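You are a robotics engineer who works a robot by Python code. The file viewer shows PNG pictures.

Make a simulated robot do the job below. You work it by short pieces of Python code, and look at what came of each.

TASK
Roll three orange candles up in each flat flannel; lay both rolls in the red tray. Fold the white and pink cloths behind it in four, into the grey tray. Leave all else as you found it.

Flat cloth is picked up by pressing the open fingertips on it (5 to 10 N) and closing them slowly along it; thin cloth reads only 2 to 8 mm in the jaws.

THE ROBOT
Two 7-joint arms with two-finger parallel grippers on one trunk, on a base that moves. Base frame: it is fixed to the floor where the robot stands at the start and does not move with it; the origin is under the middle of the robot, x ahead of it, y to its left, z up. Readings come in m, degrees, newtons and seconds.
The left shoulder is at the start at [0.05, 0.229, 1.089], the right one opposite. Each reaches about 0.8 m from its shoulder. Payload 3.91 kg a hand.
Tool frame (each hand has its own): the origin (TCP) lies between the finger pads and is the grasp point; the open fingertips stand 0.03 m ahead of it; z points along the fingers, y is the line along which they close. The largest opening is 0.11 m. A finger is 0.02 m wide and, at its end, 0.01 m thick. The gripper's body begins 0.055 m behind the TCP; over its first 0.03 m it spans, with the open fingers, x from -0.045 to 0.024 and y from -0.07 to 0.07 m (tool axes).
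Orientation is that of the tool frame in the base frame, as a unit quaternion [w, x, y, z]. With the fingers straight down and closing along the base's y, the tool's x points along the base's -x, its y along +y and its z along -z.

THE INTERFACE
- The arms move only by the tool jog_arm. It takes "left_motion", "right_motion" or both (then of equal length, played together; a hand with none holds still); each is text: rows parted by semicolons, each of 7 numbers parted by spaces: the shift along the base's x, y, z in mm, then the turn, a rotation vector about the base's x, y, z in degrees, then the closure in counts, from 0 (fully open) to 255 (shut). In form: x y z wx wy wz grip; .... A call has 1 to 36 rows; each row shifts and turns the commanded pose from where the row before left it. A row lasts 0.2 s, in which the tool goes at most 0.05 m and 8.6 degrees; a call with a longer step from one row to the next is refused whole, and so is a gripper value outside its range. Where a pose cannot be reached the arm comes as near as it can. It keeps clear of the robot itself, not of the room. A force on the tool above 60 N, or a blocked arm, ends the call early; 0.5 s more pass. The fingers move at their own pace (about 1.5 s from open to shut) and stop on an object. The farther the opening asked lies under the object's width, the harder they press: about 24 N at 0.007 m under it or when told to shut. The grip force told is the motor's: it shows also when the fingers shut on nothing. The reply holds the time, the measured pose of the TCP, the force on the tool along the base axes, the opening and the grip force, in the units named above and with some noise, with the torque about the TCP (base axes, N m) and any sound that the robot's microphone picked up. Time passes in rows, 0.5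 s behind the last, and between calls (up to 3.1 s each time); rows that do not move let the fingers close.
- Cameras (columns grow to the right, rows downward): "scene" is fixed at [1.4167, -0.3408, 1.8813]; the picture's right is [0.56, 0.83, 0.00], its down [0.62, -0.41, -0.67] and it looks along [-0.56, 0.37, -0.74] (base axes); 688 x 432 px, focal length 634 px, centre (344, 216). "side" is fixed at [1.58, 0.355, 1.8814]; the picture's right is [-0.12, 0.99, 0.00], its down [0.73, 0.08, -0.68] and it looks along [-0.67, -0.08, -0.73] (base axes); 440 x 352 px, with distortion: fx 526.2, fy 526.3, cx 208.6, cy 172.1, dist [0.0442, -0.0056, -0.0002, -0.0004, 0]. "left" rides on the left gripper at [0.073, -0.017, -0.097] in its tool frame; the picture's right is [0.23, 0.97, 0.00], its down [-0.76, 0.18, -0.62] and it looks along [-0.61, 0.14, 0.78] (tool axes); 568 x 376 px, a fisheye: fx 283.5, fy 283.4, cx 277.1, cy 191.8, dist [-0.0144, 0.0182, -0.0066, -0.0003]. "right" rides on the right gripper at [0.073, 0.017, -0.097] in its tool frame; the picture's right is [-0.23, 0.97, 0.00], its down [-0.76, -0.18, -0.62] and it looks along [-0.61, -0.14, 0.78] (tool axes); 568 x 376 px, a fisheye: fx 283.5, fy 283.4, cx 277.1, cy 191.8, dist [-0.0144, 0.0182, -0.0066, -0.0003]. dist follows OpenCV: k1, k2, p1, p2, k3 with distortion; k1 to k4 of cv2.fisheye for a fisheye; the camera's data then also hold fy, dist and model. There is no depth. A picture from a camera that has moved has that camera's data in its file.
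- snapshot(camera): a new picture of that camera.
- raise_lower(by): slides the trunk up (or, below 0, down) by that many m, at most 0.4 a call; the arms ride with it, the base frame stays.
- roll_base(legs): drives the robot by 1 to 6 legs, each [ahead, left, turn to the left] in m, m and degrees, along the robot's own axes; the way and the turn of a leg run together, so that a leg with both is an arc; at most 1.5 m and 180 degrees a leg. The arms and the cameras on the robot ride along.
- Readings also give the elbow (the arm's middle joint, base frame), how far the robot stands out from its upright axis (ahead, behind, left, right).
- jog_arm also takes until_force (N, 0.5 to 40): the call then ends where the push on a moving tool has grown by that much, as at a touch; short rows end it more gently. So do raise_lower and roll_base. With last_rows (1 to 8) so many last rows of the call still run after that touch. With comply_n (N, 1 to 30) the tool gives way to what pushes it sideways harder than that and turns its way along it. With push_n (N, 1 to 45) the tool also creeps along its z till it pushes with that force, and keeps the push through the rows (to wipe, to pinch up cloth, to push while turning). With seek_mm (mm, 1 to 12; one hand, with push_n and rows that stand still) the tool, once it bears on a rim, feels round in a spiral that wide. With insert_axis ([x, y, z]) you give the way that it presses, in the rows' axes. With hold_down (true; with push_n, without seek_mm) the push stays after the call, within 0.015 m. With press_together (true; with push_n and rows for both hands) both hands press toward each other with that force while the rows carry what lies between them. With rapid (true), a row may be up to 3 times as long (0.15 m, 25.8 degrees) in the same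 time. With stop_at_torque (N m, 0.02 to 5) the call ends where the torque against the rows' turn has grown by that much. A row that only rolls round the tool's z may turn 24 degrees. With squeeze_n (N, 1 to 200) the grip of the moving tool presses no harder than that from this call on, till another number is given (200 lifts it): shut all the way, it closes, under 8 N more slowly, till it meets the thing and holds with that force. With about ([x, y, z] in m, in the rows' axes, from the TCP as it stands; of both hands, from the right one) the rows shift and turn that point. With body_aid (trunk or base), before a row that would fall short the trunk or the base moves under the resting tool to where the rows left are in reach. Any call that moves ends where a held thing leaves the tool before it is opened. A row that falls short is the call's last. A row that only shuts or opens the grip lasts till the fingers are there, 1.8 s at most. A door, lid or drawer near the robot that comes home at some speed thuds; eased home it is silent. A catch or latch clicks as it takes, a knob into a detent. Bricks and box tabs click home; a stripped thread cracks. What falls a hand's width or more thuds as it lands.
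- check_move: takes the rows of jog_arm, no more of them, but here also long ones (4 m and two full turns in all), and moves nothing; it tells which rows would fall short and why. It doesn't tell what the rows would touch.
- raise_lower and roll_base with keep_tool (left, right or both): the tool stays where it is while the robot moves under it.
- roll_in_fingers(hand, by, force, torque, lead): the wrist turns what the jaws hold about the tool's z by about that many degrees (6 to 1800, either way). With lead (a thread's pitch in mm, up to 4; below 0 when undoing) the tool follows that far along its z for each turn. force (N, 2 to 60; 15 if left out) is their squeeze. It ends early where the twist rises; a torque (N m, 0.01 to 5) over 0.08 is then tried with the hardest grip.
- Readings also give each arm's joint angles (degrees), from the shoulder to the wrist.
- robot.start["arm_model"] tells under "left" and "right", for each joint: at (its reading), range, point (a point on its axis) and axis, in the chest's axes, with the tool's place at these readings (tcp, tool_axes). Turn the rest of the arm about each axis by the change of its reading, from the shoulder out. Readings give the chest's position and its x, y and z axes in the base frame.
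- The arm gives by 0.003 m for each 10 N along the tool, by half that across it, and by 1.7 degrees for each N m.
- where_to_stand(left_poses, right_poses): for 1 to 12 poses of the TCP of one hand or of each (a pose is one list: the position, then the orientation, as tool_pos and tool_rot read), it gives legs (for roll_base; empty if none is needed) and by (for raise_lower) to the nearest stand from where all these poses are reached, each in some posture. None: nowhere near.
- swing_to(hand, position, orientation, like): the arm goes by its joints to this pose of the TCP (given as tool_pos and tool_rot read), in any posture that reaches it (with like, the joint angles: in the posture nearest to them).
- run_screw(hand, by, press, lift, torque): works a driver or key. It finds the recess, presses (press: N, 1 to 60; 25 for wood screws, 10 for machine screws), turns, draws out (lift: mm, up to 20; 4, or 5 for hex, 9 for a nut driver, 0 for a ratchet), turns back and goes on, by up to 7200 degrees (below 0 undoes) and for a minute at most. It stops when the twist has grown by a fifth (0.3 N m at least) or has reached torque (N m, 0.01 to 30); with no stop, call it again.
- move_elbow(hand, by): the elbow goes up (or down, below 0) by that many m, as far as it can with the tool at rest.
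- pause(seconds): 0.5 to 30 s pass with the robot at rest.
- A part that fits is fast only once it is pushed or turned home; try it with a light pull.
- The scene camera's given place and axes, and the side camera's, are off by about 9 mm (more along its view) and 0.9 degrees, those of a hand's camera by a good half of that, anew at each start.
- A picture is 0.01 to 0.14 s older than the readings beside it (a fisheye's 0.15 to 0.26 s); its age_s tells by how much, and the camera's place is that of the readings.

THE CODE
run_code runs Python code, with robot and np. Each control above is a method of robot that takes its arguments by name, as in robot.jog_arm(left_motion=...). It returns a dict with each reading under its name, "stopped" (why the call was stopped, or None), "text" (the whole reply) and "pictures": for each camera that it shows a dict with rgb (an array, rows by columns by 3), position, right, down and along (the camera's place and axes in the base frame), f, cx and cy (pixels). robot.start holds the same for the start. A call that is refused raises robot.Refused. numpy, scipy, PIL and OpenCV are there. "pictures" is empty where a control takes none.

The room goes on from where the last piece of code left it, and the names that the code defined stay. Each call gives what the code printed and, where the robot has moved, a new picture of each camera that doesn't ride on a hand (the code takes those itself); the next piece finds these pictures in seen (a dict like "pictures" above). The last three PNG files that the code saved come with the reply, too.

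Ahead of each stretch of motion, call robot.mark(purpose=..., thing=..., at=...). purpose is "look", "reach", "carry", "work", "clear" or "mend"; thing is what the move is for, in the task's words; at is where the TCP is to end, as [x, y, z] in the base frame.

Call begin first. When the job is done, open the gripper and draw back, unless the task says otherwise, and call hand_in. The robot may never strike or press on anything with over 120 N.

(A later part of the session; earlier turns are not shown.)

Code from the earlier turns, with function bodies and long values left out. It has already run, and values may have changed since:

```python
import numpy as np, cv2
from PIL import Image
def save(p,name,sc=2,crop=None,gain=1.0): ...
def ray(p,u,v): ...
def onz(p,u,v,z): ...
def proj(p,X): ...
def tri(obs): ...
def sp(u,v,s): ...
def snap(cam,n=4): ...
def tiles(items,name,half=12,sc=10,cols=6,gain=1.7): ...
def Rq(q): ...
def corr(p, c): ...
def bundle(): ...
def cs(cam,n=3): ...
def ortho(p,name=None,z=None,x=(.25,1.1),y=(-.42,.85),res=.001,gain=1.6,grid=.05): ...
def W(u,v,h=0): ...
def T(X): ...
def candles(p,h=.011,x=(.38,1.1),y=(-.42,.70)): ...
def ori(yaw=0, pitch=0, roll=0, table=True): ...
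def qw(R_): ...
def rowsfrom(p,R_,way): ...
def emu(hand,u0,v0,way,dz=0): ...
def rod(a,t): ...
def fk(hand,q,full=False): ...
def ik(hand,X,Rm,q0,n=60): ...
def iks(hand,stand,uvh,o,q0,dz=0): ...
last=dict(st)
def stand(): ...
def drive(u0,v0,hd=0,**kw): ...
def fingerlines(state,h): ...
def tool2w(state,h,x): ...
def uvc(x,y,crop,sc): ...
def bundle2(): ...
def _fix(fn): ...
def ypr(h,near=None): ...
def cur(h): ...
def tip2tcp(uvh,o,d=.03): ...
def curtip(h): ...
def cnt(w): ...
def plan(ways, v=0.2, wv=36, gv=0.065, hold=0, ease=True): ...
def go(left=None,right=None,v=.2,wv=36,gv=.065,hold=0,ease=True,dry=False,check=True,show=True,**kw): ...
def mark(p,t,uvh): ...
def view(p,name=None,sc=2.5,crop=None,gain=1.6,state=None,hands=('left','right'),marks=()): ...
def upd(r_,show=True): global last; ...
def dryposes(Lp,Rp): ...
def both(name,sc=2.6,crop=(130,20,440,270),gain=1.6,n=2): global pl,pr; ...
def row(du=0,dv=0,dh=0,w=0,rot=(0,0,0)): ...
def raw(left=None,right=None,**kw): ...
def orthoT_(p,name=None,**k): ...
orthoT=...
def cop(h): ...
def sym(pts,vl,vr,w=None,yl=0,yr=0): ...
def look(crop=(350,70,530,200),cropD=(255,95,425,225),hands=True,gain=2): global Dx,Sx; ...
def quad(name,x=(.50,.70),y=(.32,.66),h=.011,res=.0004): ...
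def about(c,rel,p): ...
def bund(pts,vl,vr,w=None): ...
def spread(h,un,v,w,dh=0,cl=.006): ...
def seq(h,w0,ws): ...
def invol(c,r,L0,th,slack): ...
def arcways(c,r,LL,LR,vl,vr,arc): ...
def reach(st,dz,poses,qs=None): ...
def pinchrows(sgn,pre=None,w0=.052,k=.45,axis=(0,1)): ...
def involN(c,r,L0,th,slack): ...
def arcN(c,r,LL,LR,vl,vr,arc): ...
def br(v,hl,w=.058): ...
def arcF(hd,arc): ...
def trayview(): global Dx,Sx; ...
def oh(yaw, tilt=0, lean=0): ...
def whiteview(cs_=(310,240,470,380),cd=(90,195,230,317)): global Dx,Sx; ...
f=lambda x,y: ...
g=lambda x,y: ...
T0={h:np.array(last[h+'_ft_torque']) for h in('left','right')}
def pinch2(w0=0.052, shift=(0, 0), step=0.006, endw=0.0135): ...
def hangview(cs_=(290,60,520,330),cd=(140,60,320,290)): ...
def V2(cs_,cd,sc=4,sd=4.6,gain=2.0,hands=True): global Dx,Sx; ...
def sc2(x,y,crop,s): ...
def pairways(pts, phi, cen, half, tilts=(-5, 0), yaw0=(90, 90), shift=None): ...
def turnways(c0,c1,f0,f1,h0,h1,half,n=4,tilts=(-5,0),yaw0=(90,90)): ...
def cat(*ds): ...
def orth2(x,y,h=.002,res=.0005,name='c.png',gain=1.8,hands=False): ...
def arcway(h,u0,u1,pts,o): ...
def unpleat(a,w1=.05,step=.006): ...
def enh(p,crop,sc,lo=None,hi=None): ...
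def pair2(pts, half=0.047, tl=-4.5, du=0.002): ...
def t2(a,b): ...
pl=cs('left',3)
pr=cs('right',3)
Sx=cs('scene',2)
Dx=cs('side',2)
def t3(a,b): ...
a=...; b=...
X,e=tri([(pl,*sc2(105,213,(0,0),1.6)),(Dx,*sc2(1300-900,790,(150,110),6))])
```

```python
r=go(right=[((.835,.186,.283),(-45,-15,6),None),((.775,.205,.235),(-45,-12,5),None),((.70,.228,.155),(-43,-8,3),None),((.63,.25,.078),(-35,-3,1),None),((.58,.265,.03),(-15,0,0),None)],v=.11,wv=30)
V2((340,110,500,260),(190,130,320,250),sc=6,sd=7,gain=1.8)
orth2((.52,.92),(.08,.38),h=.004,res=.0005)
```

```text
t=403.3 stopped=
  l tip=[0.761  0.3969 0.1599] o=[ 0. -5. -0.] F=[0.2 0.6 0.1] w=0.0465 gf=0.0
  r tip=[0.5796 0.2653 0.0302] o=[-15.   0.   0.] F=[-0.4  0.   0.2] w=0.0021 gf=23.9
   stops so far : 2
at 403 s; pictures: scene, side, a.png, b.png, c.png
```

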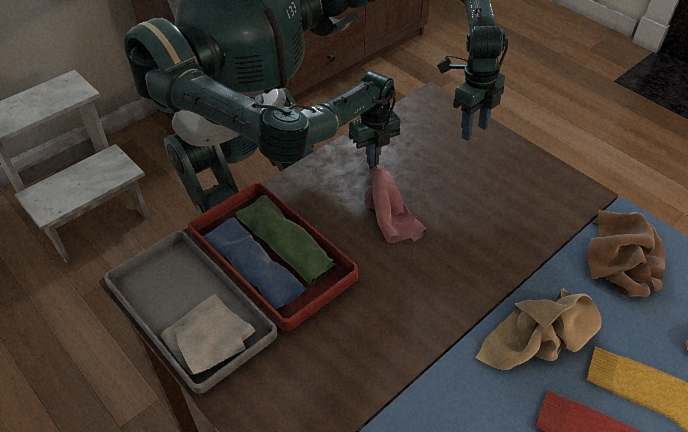

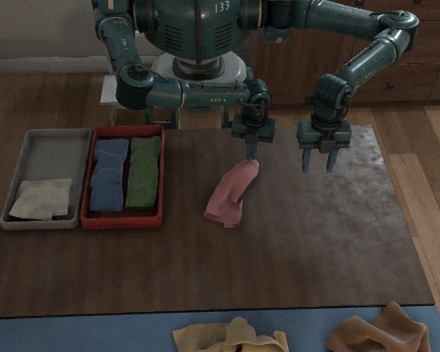

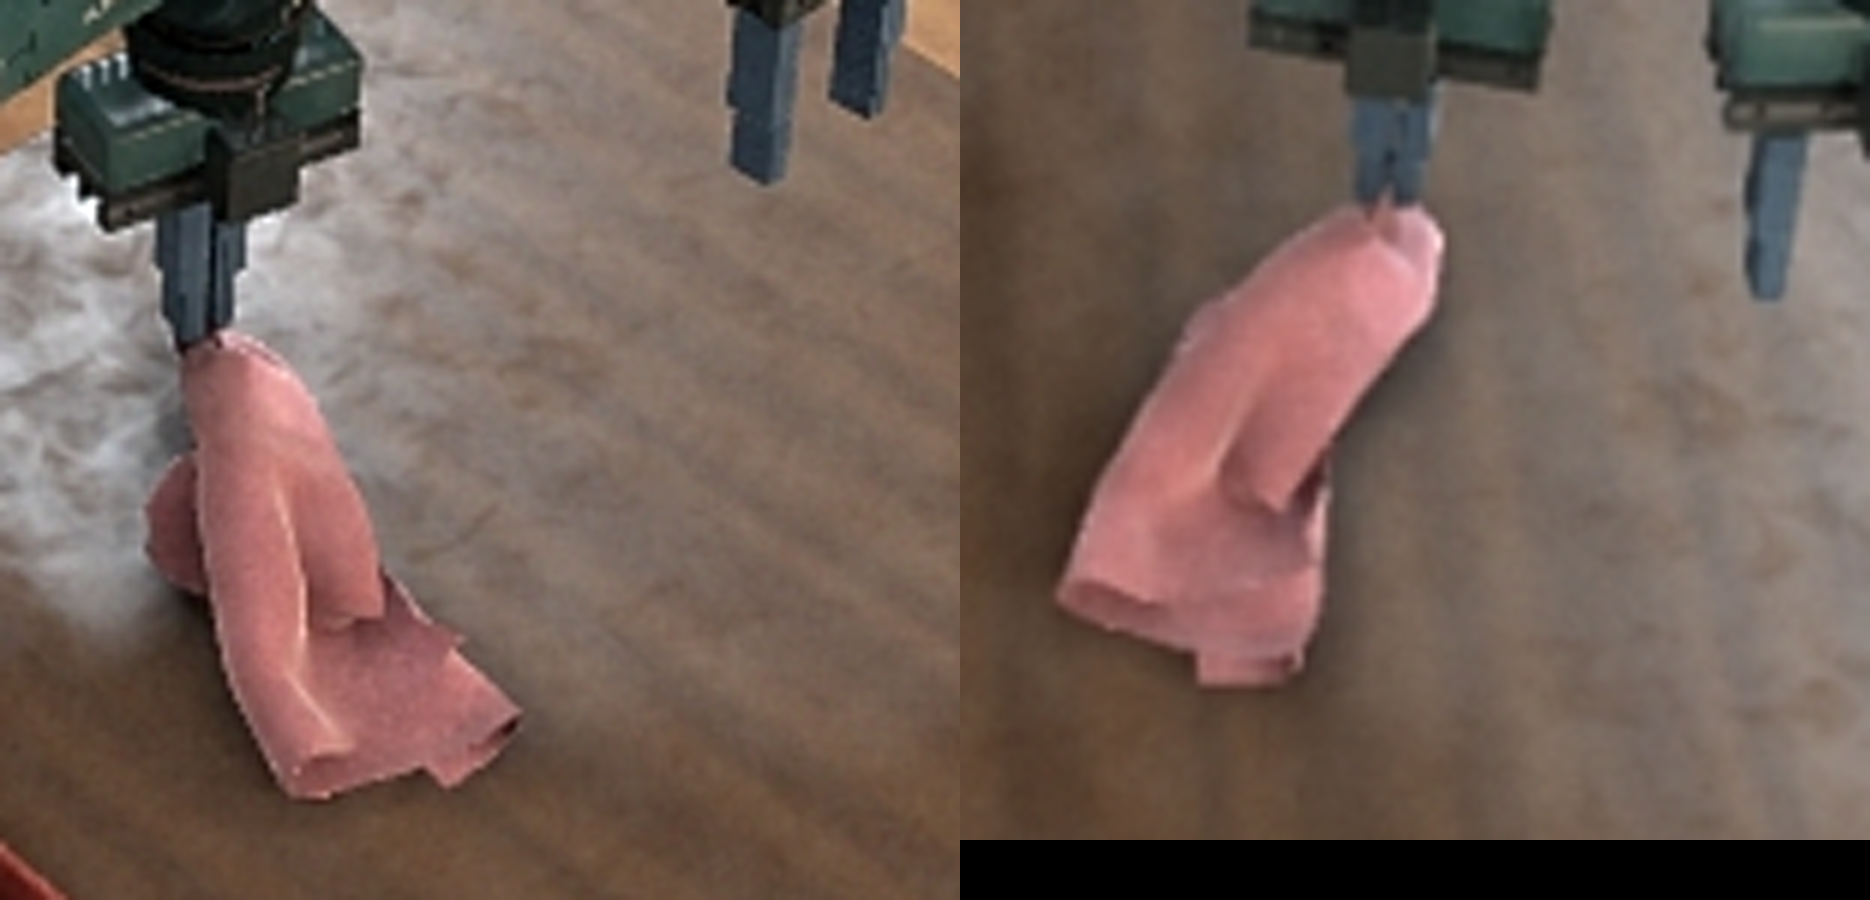

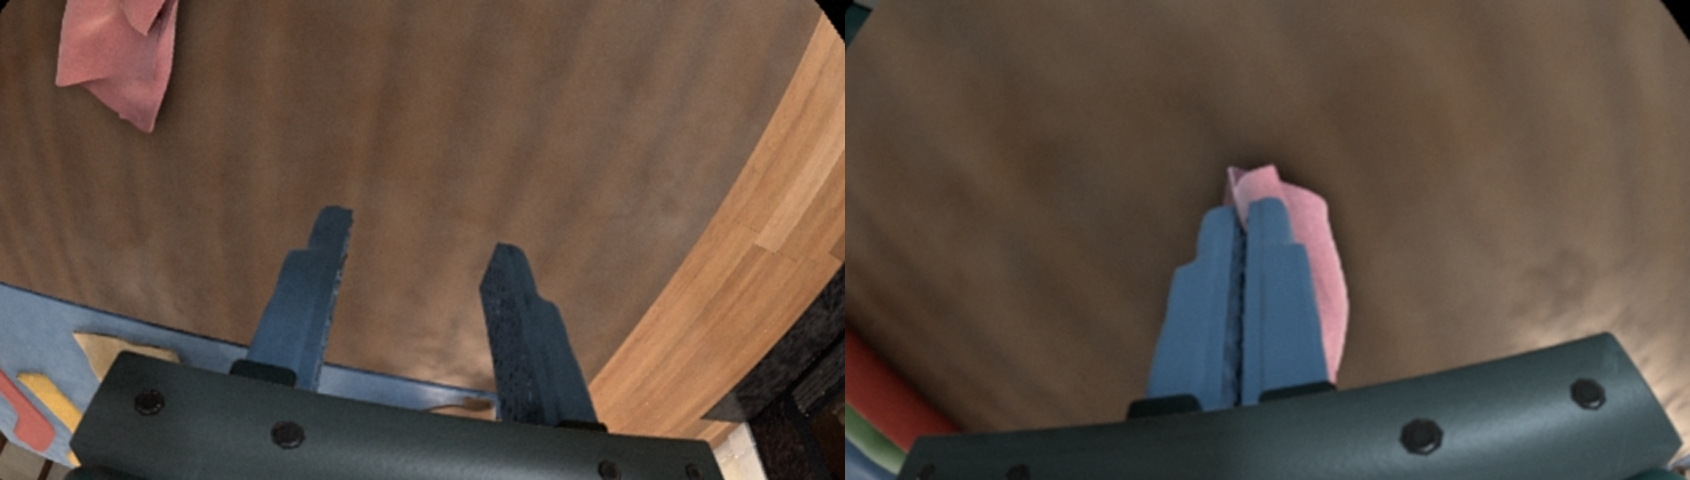

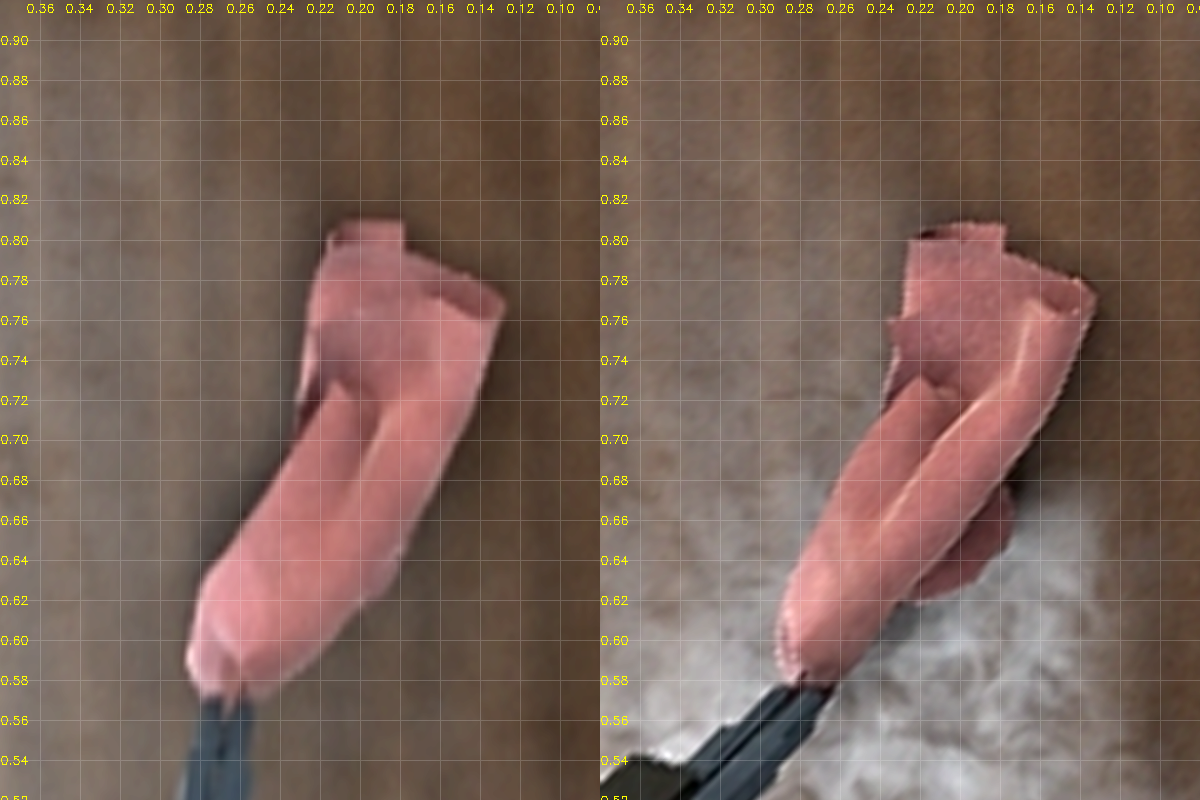

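```python
Sx=cs('scene',12);Dx=cs('side',12);pl=cs('left',6)
a=view(Sx,sc=11,crop=(355,160,435,250),gain=2.1);b=view(Dx,sc=12,crop=(198,150,268,233),gain=2.1)
Image.fromarray(np.hstack([a,b[:len(a)]])).save('a.png')
view(pl,'b.png',sc=8,crop=(40,0,150,100),gain=2.1)
```

```text
at 403 s; pictures: a.png, b.png
```

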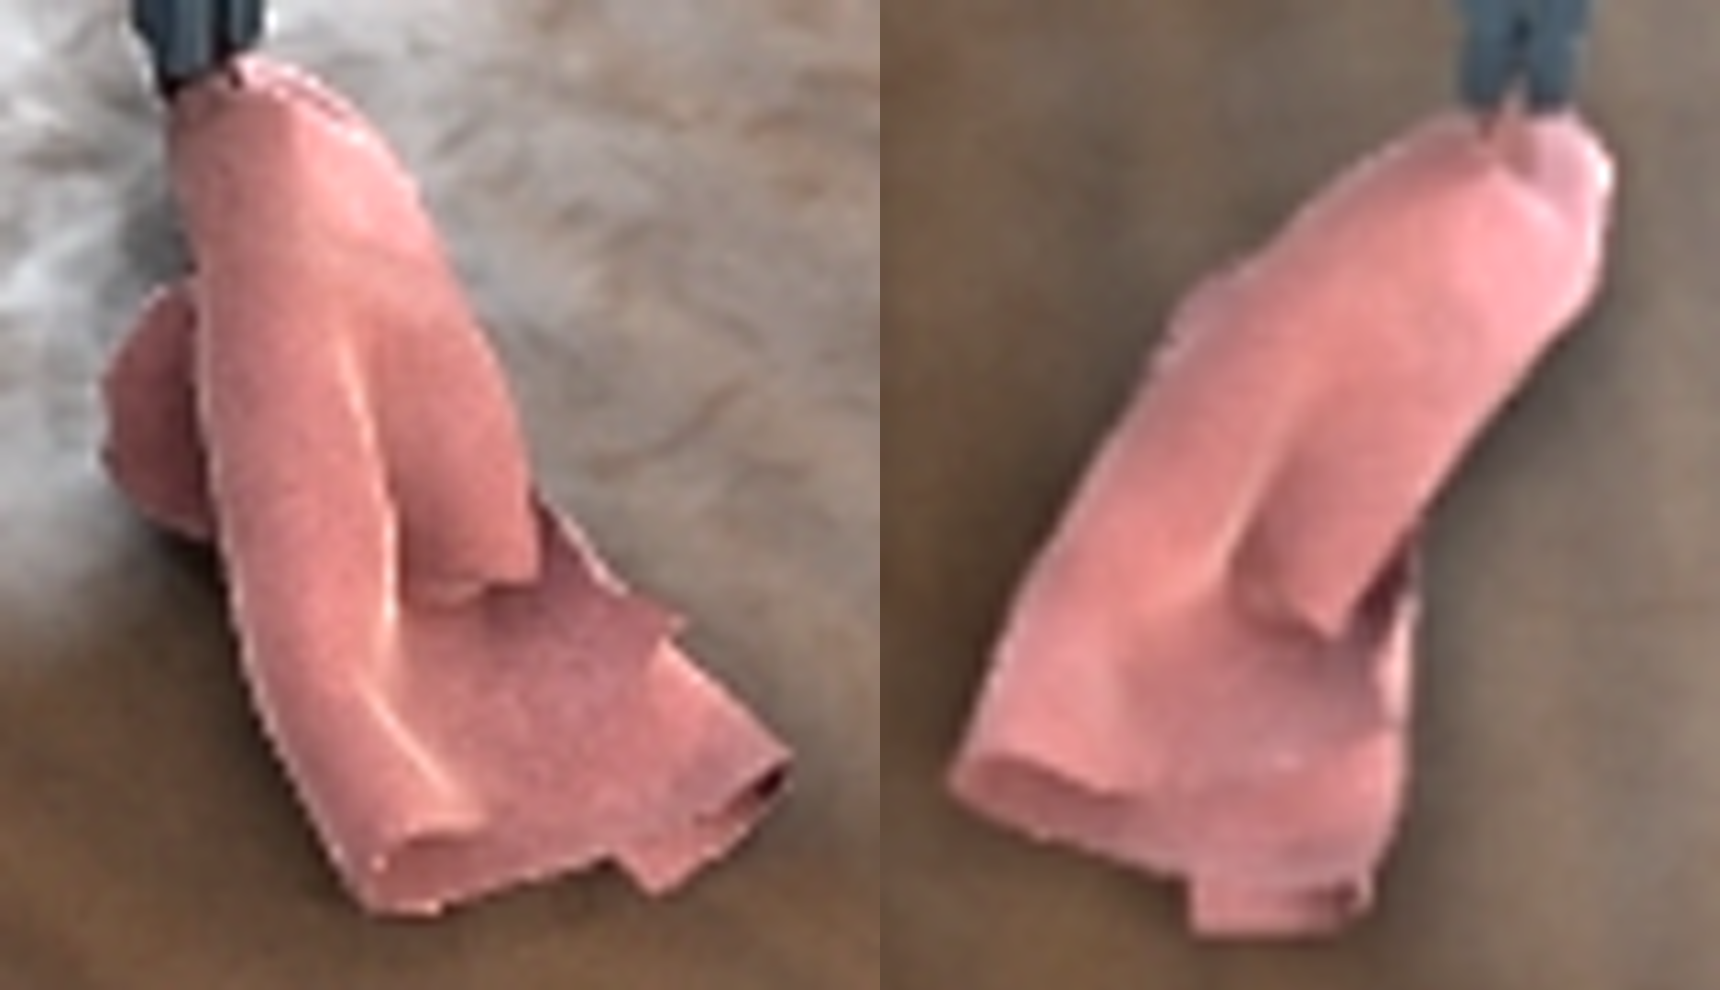

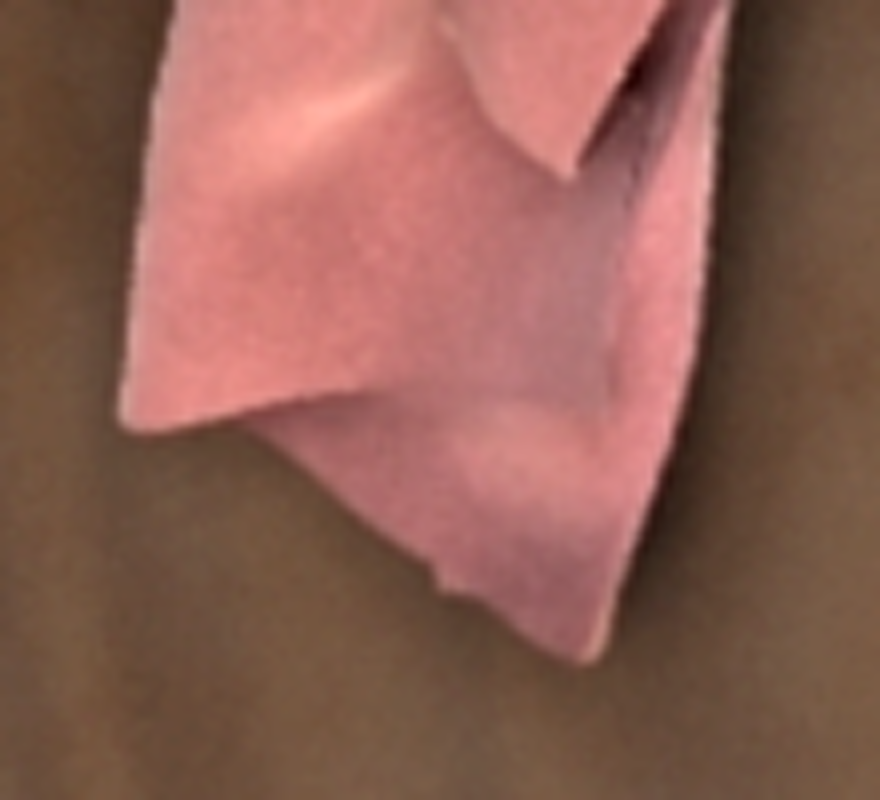

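```python
def t4(a,b,c=None):
    ob=[(Sx,*sc2(*a,(355,160),11)),(Dx,*sc2(b[0]-880,b[1],(198,150),12))]
    X,e=tri(ob); return T(X).round(4),e
for nm,a,b in(('P1',(533,582),(1338,640)),('B',(683,622),(1385,755)),('low fold end',(792,757),(1372,880)),('C',(655,892),(1192,935)),('hem',(487,830),(1130,795)),('loop',(378,862),(955,765))):
    print(nm,*t4(a,b))
mark('reach','pink cloth',(0.768,0.196,0.01))
r=go(left=[((.768,.31,.125),oh(8,-3),None),((.775,.215,.07),oh(22,0),.04)],v=.14,hold=1)
pl=cs('left',6);Sx=cs('scene',6);Dx=cs('side',6)
view(pl,'b.png',sc=4,crop=(130,0,400,250),gain=2.1)
orthoT(pl,'c.png',h=.012+.005,x=(.68,.84),y=(.11,.27),res=.0002,grid=.01,gain=2.1);
```

```text
P1 [0.738  0.2132 0.0135] [0.0003, 0.0003]
B [0.7729 0.2214 0.0209] [0.0026, 0.0026]
low fold end [0.8077 0.2156 0.018 ] [0.0006, 0.0006]
C [0.8074 0.1785 0.0025] [0.001, 0.001]
hem [0.7714 0.1664 0.002 ] [0.0006, 0.0006]
loop [0.7763 0.1293 0.0233] [0.0014, 0.0014]
t=405.5 stopped=
  l tip=[0.7757 0.2146 0.07  ] o=[22.  0.  0.] F=[-0.1  0.6  0.4] w=0.0412 gf=0.0
  r tip=[0.5799 0.2653 0.0306] o=[-15.   0.   0.] F=[-0.3 -0.1  0.2] w=0.0021 gf=24.3
   stops so far : 2
at 406 s; pictures: scene, side, b.png, c.png
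```

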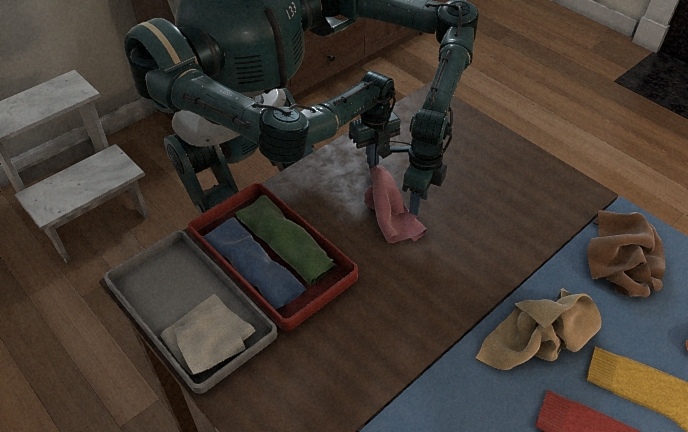

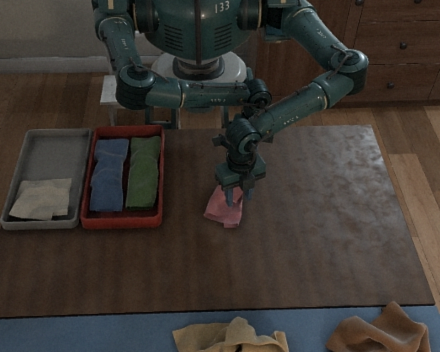

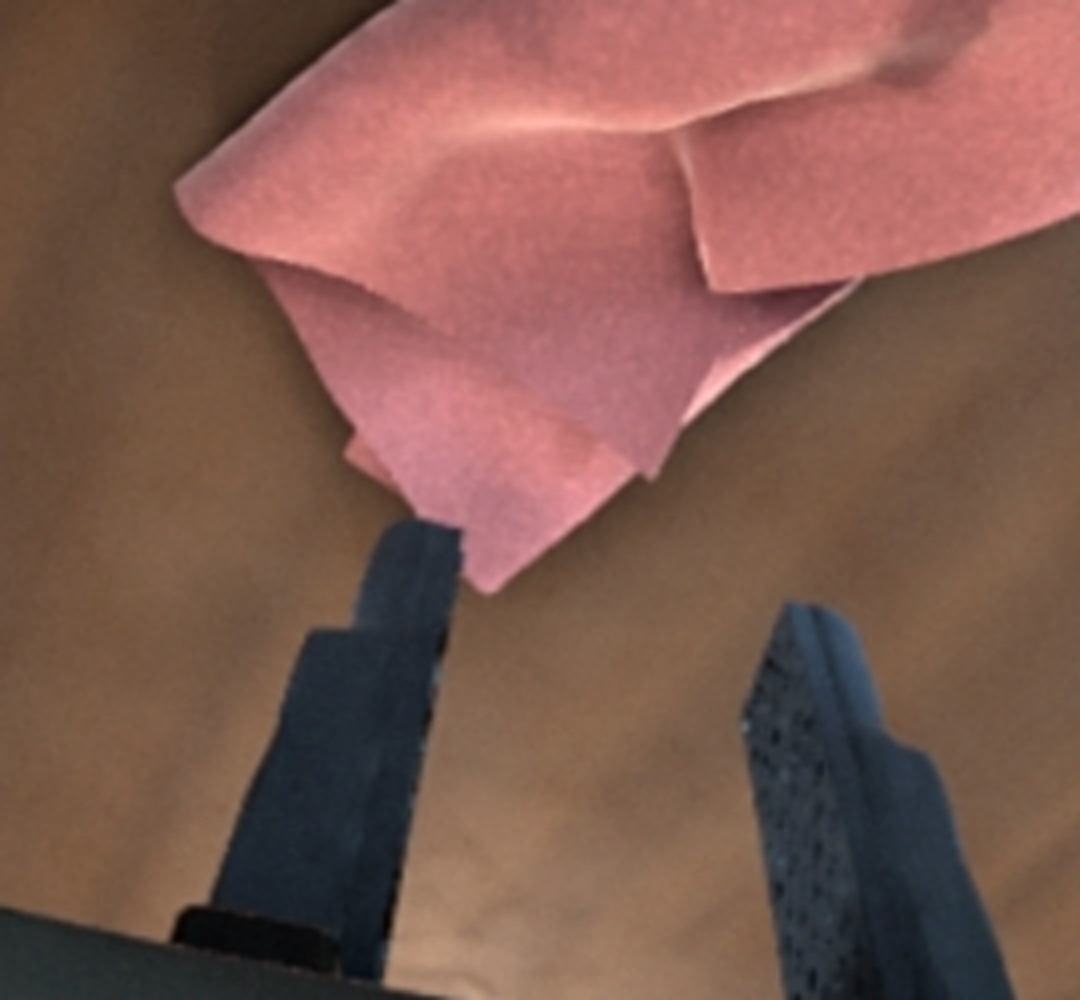

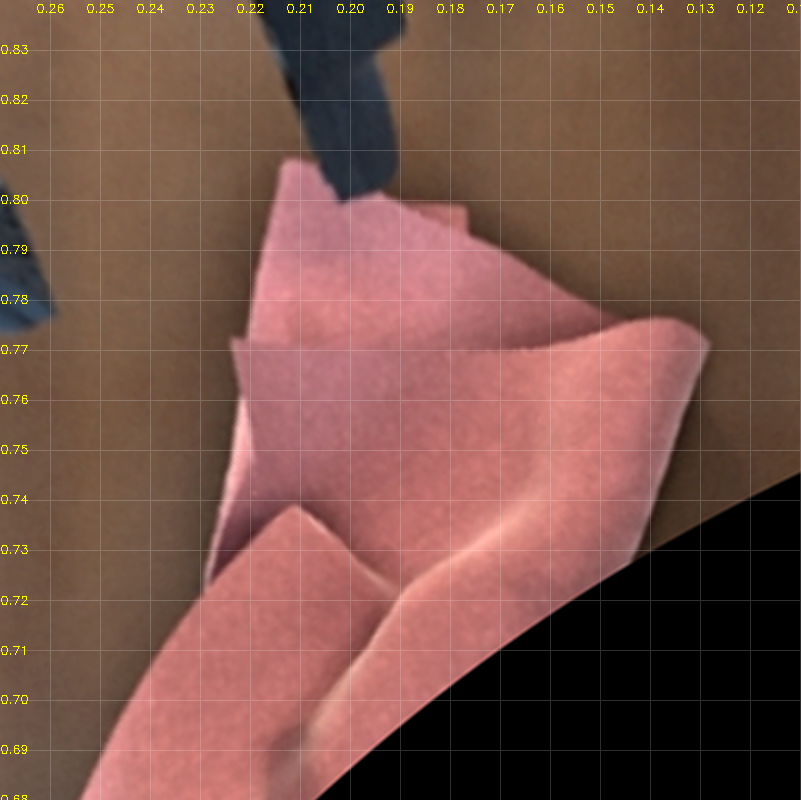

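```python
T0['left']=np.array(last['left_ft_torque'])
r=go(left=[((.772,.197,.035),oh(36,0),.041),((.771,.1945,.011),oh(36,0),.041)],v=.07,wv=25)
r=raw(left=[row(dh=-.002,w=.041),row(dh=-.001,w=.041)]+[row(w=.041)]*3,push_n=6)
print(cop('left'))
pl=cs('left',6)
view(pl,'b.png',sc=4,crop=(150,10,430,260),gain=2.1)
orthoT(pl,'c.png',h=.002+.005,x=(.68,.84),y=(.11,.27),res=.0002,grid=.01,gain=2.1);
```

```text
t=407.1 stopped=
  l tip=[0.77   0.195  0.0112] o=[36. -0. -0.] F=[-0.2  0.3  0.2] w=0.0412 gf=0.1
  r tip=[0.5799 0.2653 0.0306] o=[-15.   0.   0.] F=[-0.3  0.1  0.3] w=0.0021 gf=23.6
   stops so far : 2
t=408.3 stopped=
  l tip=[0.7706 0.1948 0.0055] o=[36.  0. -0.] F=[-0.6  0.6  6.2] w=0.0412 gf=0.1
  r tip=[0.5795 0.2652 0.0308] o=[-15.   0.   0.] F=[-0.1  0.1  0.3] w=0.0021 gf=23.6
   left_mean force : [-0.61, 0.47, 5.87]
   right_mean force : [-0.22, 0.0, 0.29]
   stops so far : 2
(array([-0.0224,  0.0166]), array([0.12, 0.15, 0.01]))
at 408 s; pictures: scene, side, b.png, c.png
```

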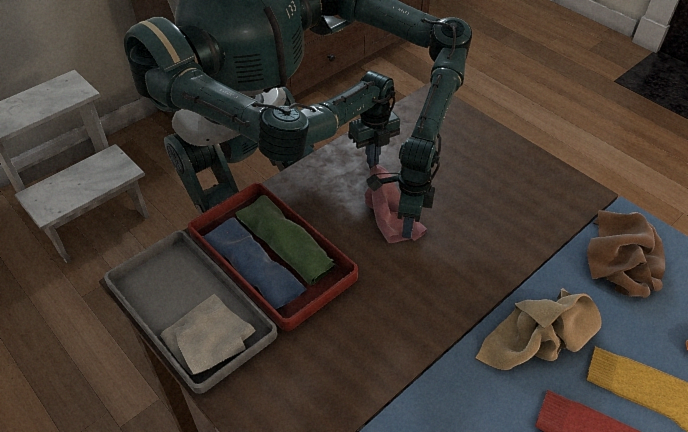

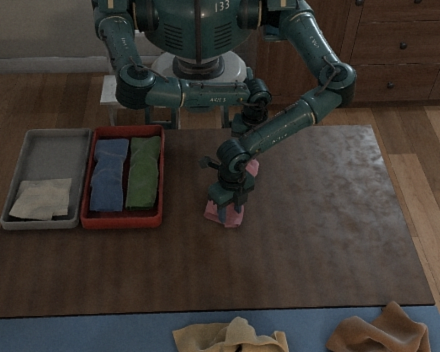

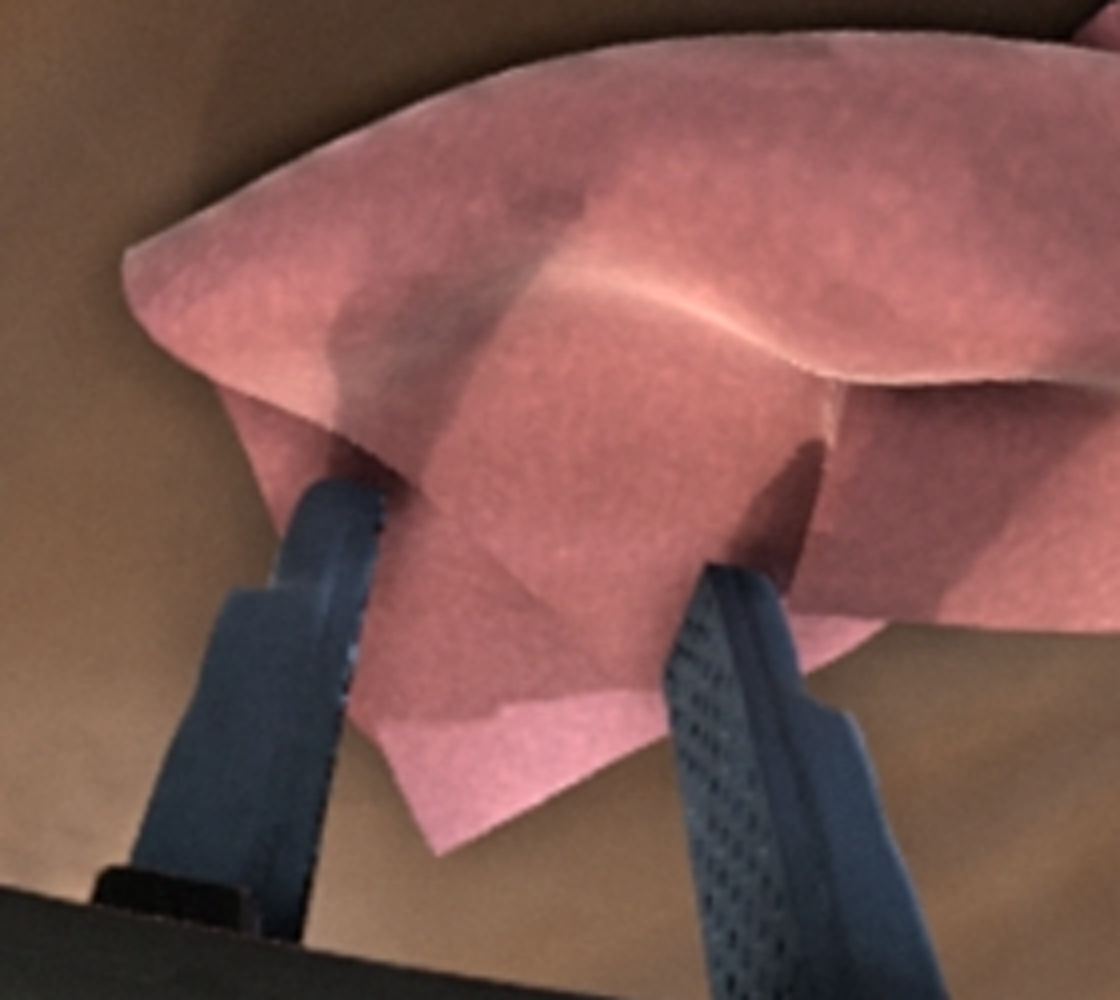

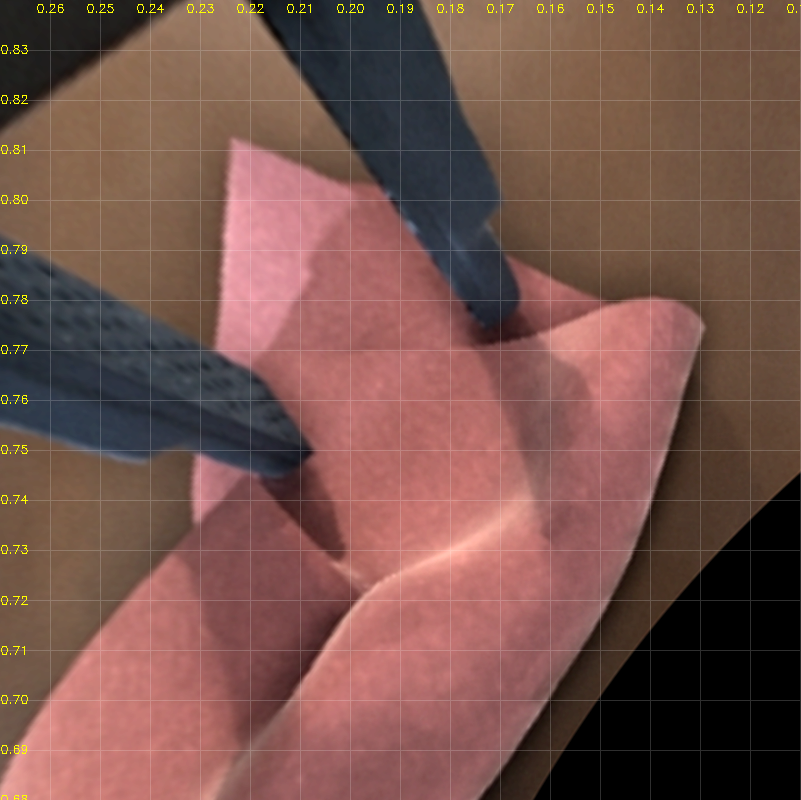

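```python
mark('work','pink cloth',(0.757,0.215,0.006))
ax=np.array([.81,.59,0])
r=raw(left=[row(w=.041,rot=ax*.55)]*2+[row(w=.041)]*2,push_n=6)
print(cop('left'))
r=go(right=[((.552,.279,.03),oh(-10,0),None)],v=.06)
pl=cs('left',4)
view(pl,'b.png',sc=3,crop=(150,10,520,260),gain=2.1)
V2((340,110,500,260),(190,130,320,250),sc=6,sd=7,gain=1.8,hands=False)
```

```text
t=409.3 stopped=
  l tip=[0.7704 0.1949 0.0053] o=[36.  0.  0.] F=[0.4 0.  5.6] w=0.0410 gf=0.0
  r tip=[0.5797 0.265  0.0309] o=[-15.   0.   0.] F=[-0.1  0.   0.2] w=0.0021 gf=24.6
   left_mean force : [0.35, 0.0, 5.55]
   right_mean force : [-0.24, 0.03, 0.31]
   stops so far : 2
(array([-0.0135,  0.0218]), array([0.12, 0.06, 0.  ]))
t=410.5 stopped=
  l tip=[0.7704 0.195  0.0053] o=[36.  0.  0.] F=[0.2 0.  5.6] w=0.0410 gf=0.0
  r tip=[0.5513 0.2787 0.0302] o=[-10.   0.   0.] F=[0.3 0.1 0.2] w=0.0021 gf=23.6
   stops so far : 2
at 411 s; pictures: scene, side, b.png, a.png
```

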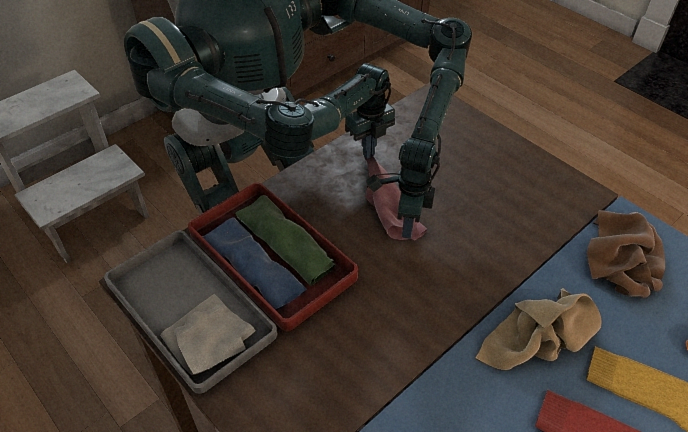

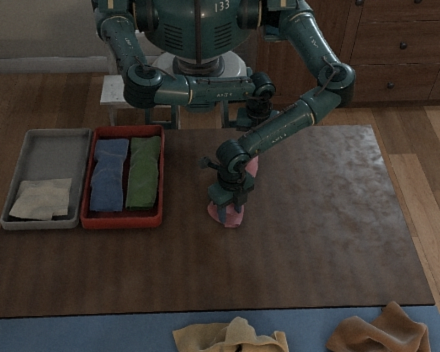

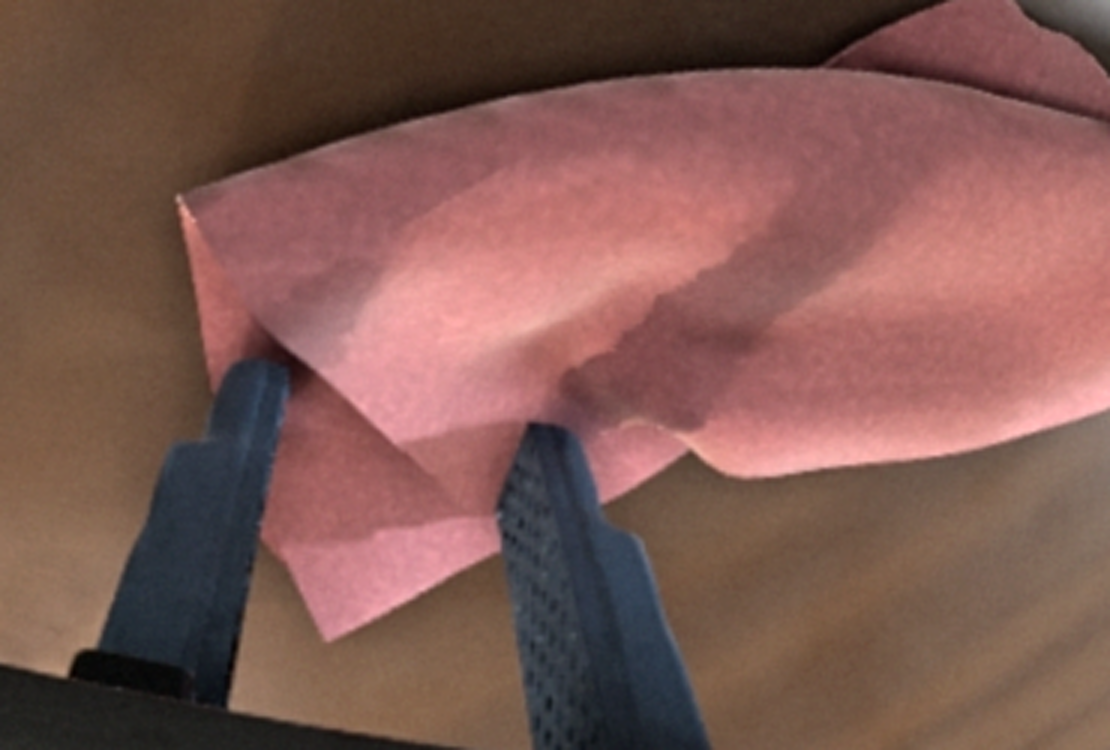

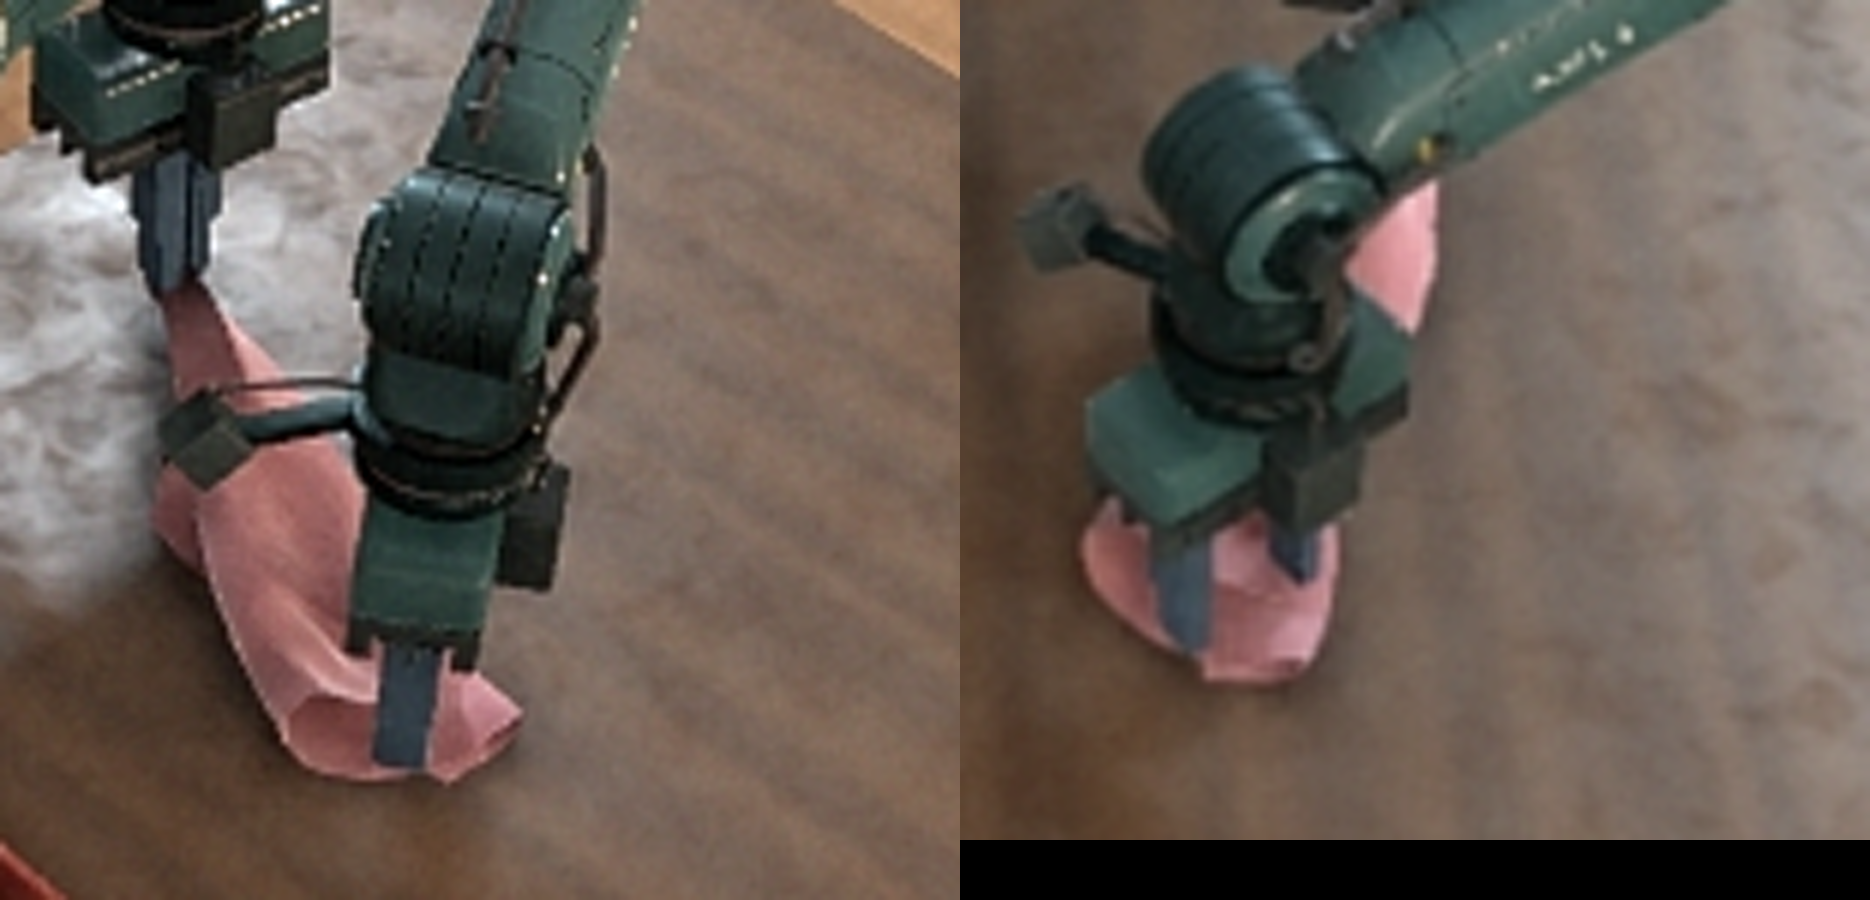

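```python
r=raw(left=[row(w=.041,rot=ax*.7)]*2+[row(w=.041)]*2,push_n=6)
print(cop('left'),ypr('left'))
```

```text
t=411.5 stopped=
  l tip=[0.7705 0.1951 0.0054] o=[36.  1.  1.] F=[-0.2  0.3  6.2] w=0.0412 gf=0.1
  r tip=[0.5514 0.2788 0.0303] o=[-10.   0.   0.] F=[0.1 0.  0.3] w=0.0021 gf=23.4
   left_mean force : [-0.08, 0.37, 6.18]
   right_mean force : [0.04, 0.11, 0.24]
   stops so far : 2
(array([ 0.0094, -0.0093]), array([-0.05, -0.05, -0.03])) [35.86016378  0.82857514  1.44815879]
at 412 s; pictures: scene, side
```

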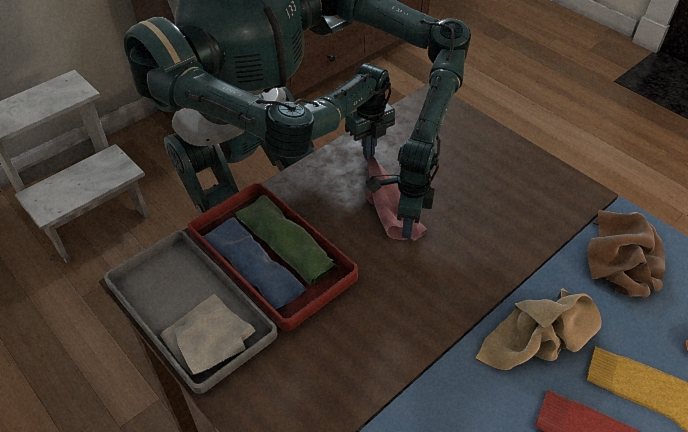

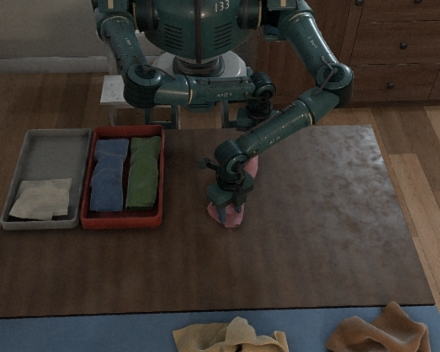

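```python
d=np.array([-.59,.81])
rows=[row(du=d[0]*.003,dv=d[1]*.003,w=.041+.006*(i+1),rot=-ax*a_) for i,a_ in enumerate((.55,.5,.45,.4,.35,.3))]
r=raw(left=rows,push_n=8)
print(cop('left'),ypr('left'))
pl=cs('left',4)
view(pl,'b.png',sc=3,crop=(120,10,490,260),gain=2.1)
orthoT(pl,'c.png',h=.002+.005,x=(.68,.84),y=(.12,.30),res=.0002,grid=.01,gain=2.1);
V2((340,110,500,260),(190,130,320,250),sc=6,sd=7,gain=1.8,hands=False)
```

```text
t=413.0 stopped=
  l tip=[0.7616 0.2082 0.0056] o=[36.  0. -0.] F=[ 1.5 -0.9  8. ] w=0.0771 gf=0.1
  r tip=[0.5513 0.2789 0.0303] o=[-10.   0.   0.] F=[-0.2  0.1  0.1] w=0.0021 gf=23.7
   stops so far : 2
(array([-0.0316,  0.0307]), array([0.21, 0.21, 0.  ])) [35.84956862  0.05650914 -0.24993132]
at 413 s; pictures: scene, side, b.png, c.png, a.png
```

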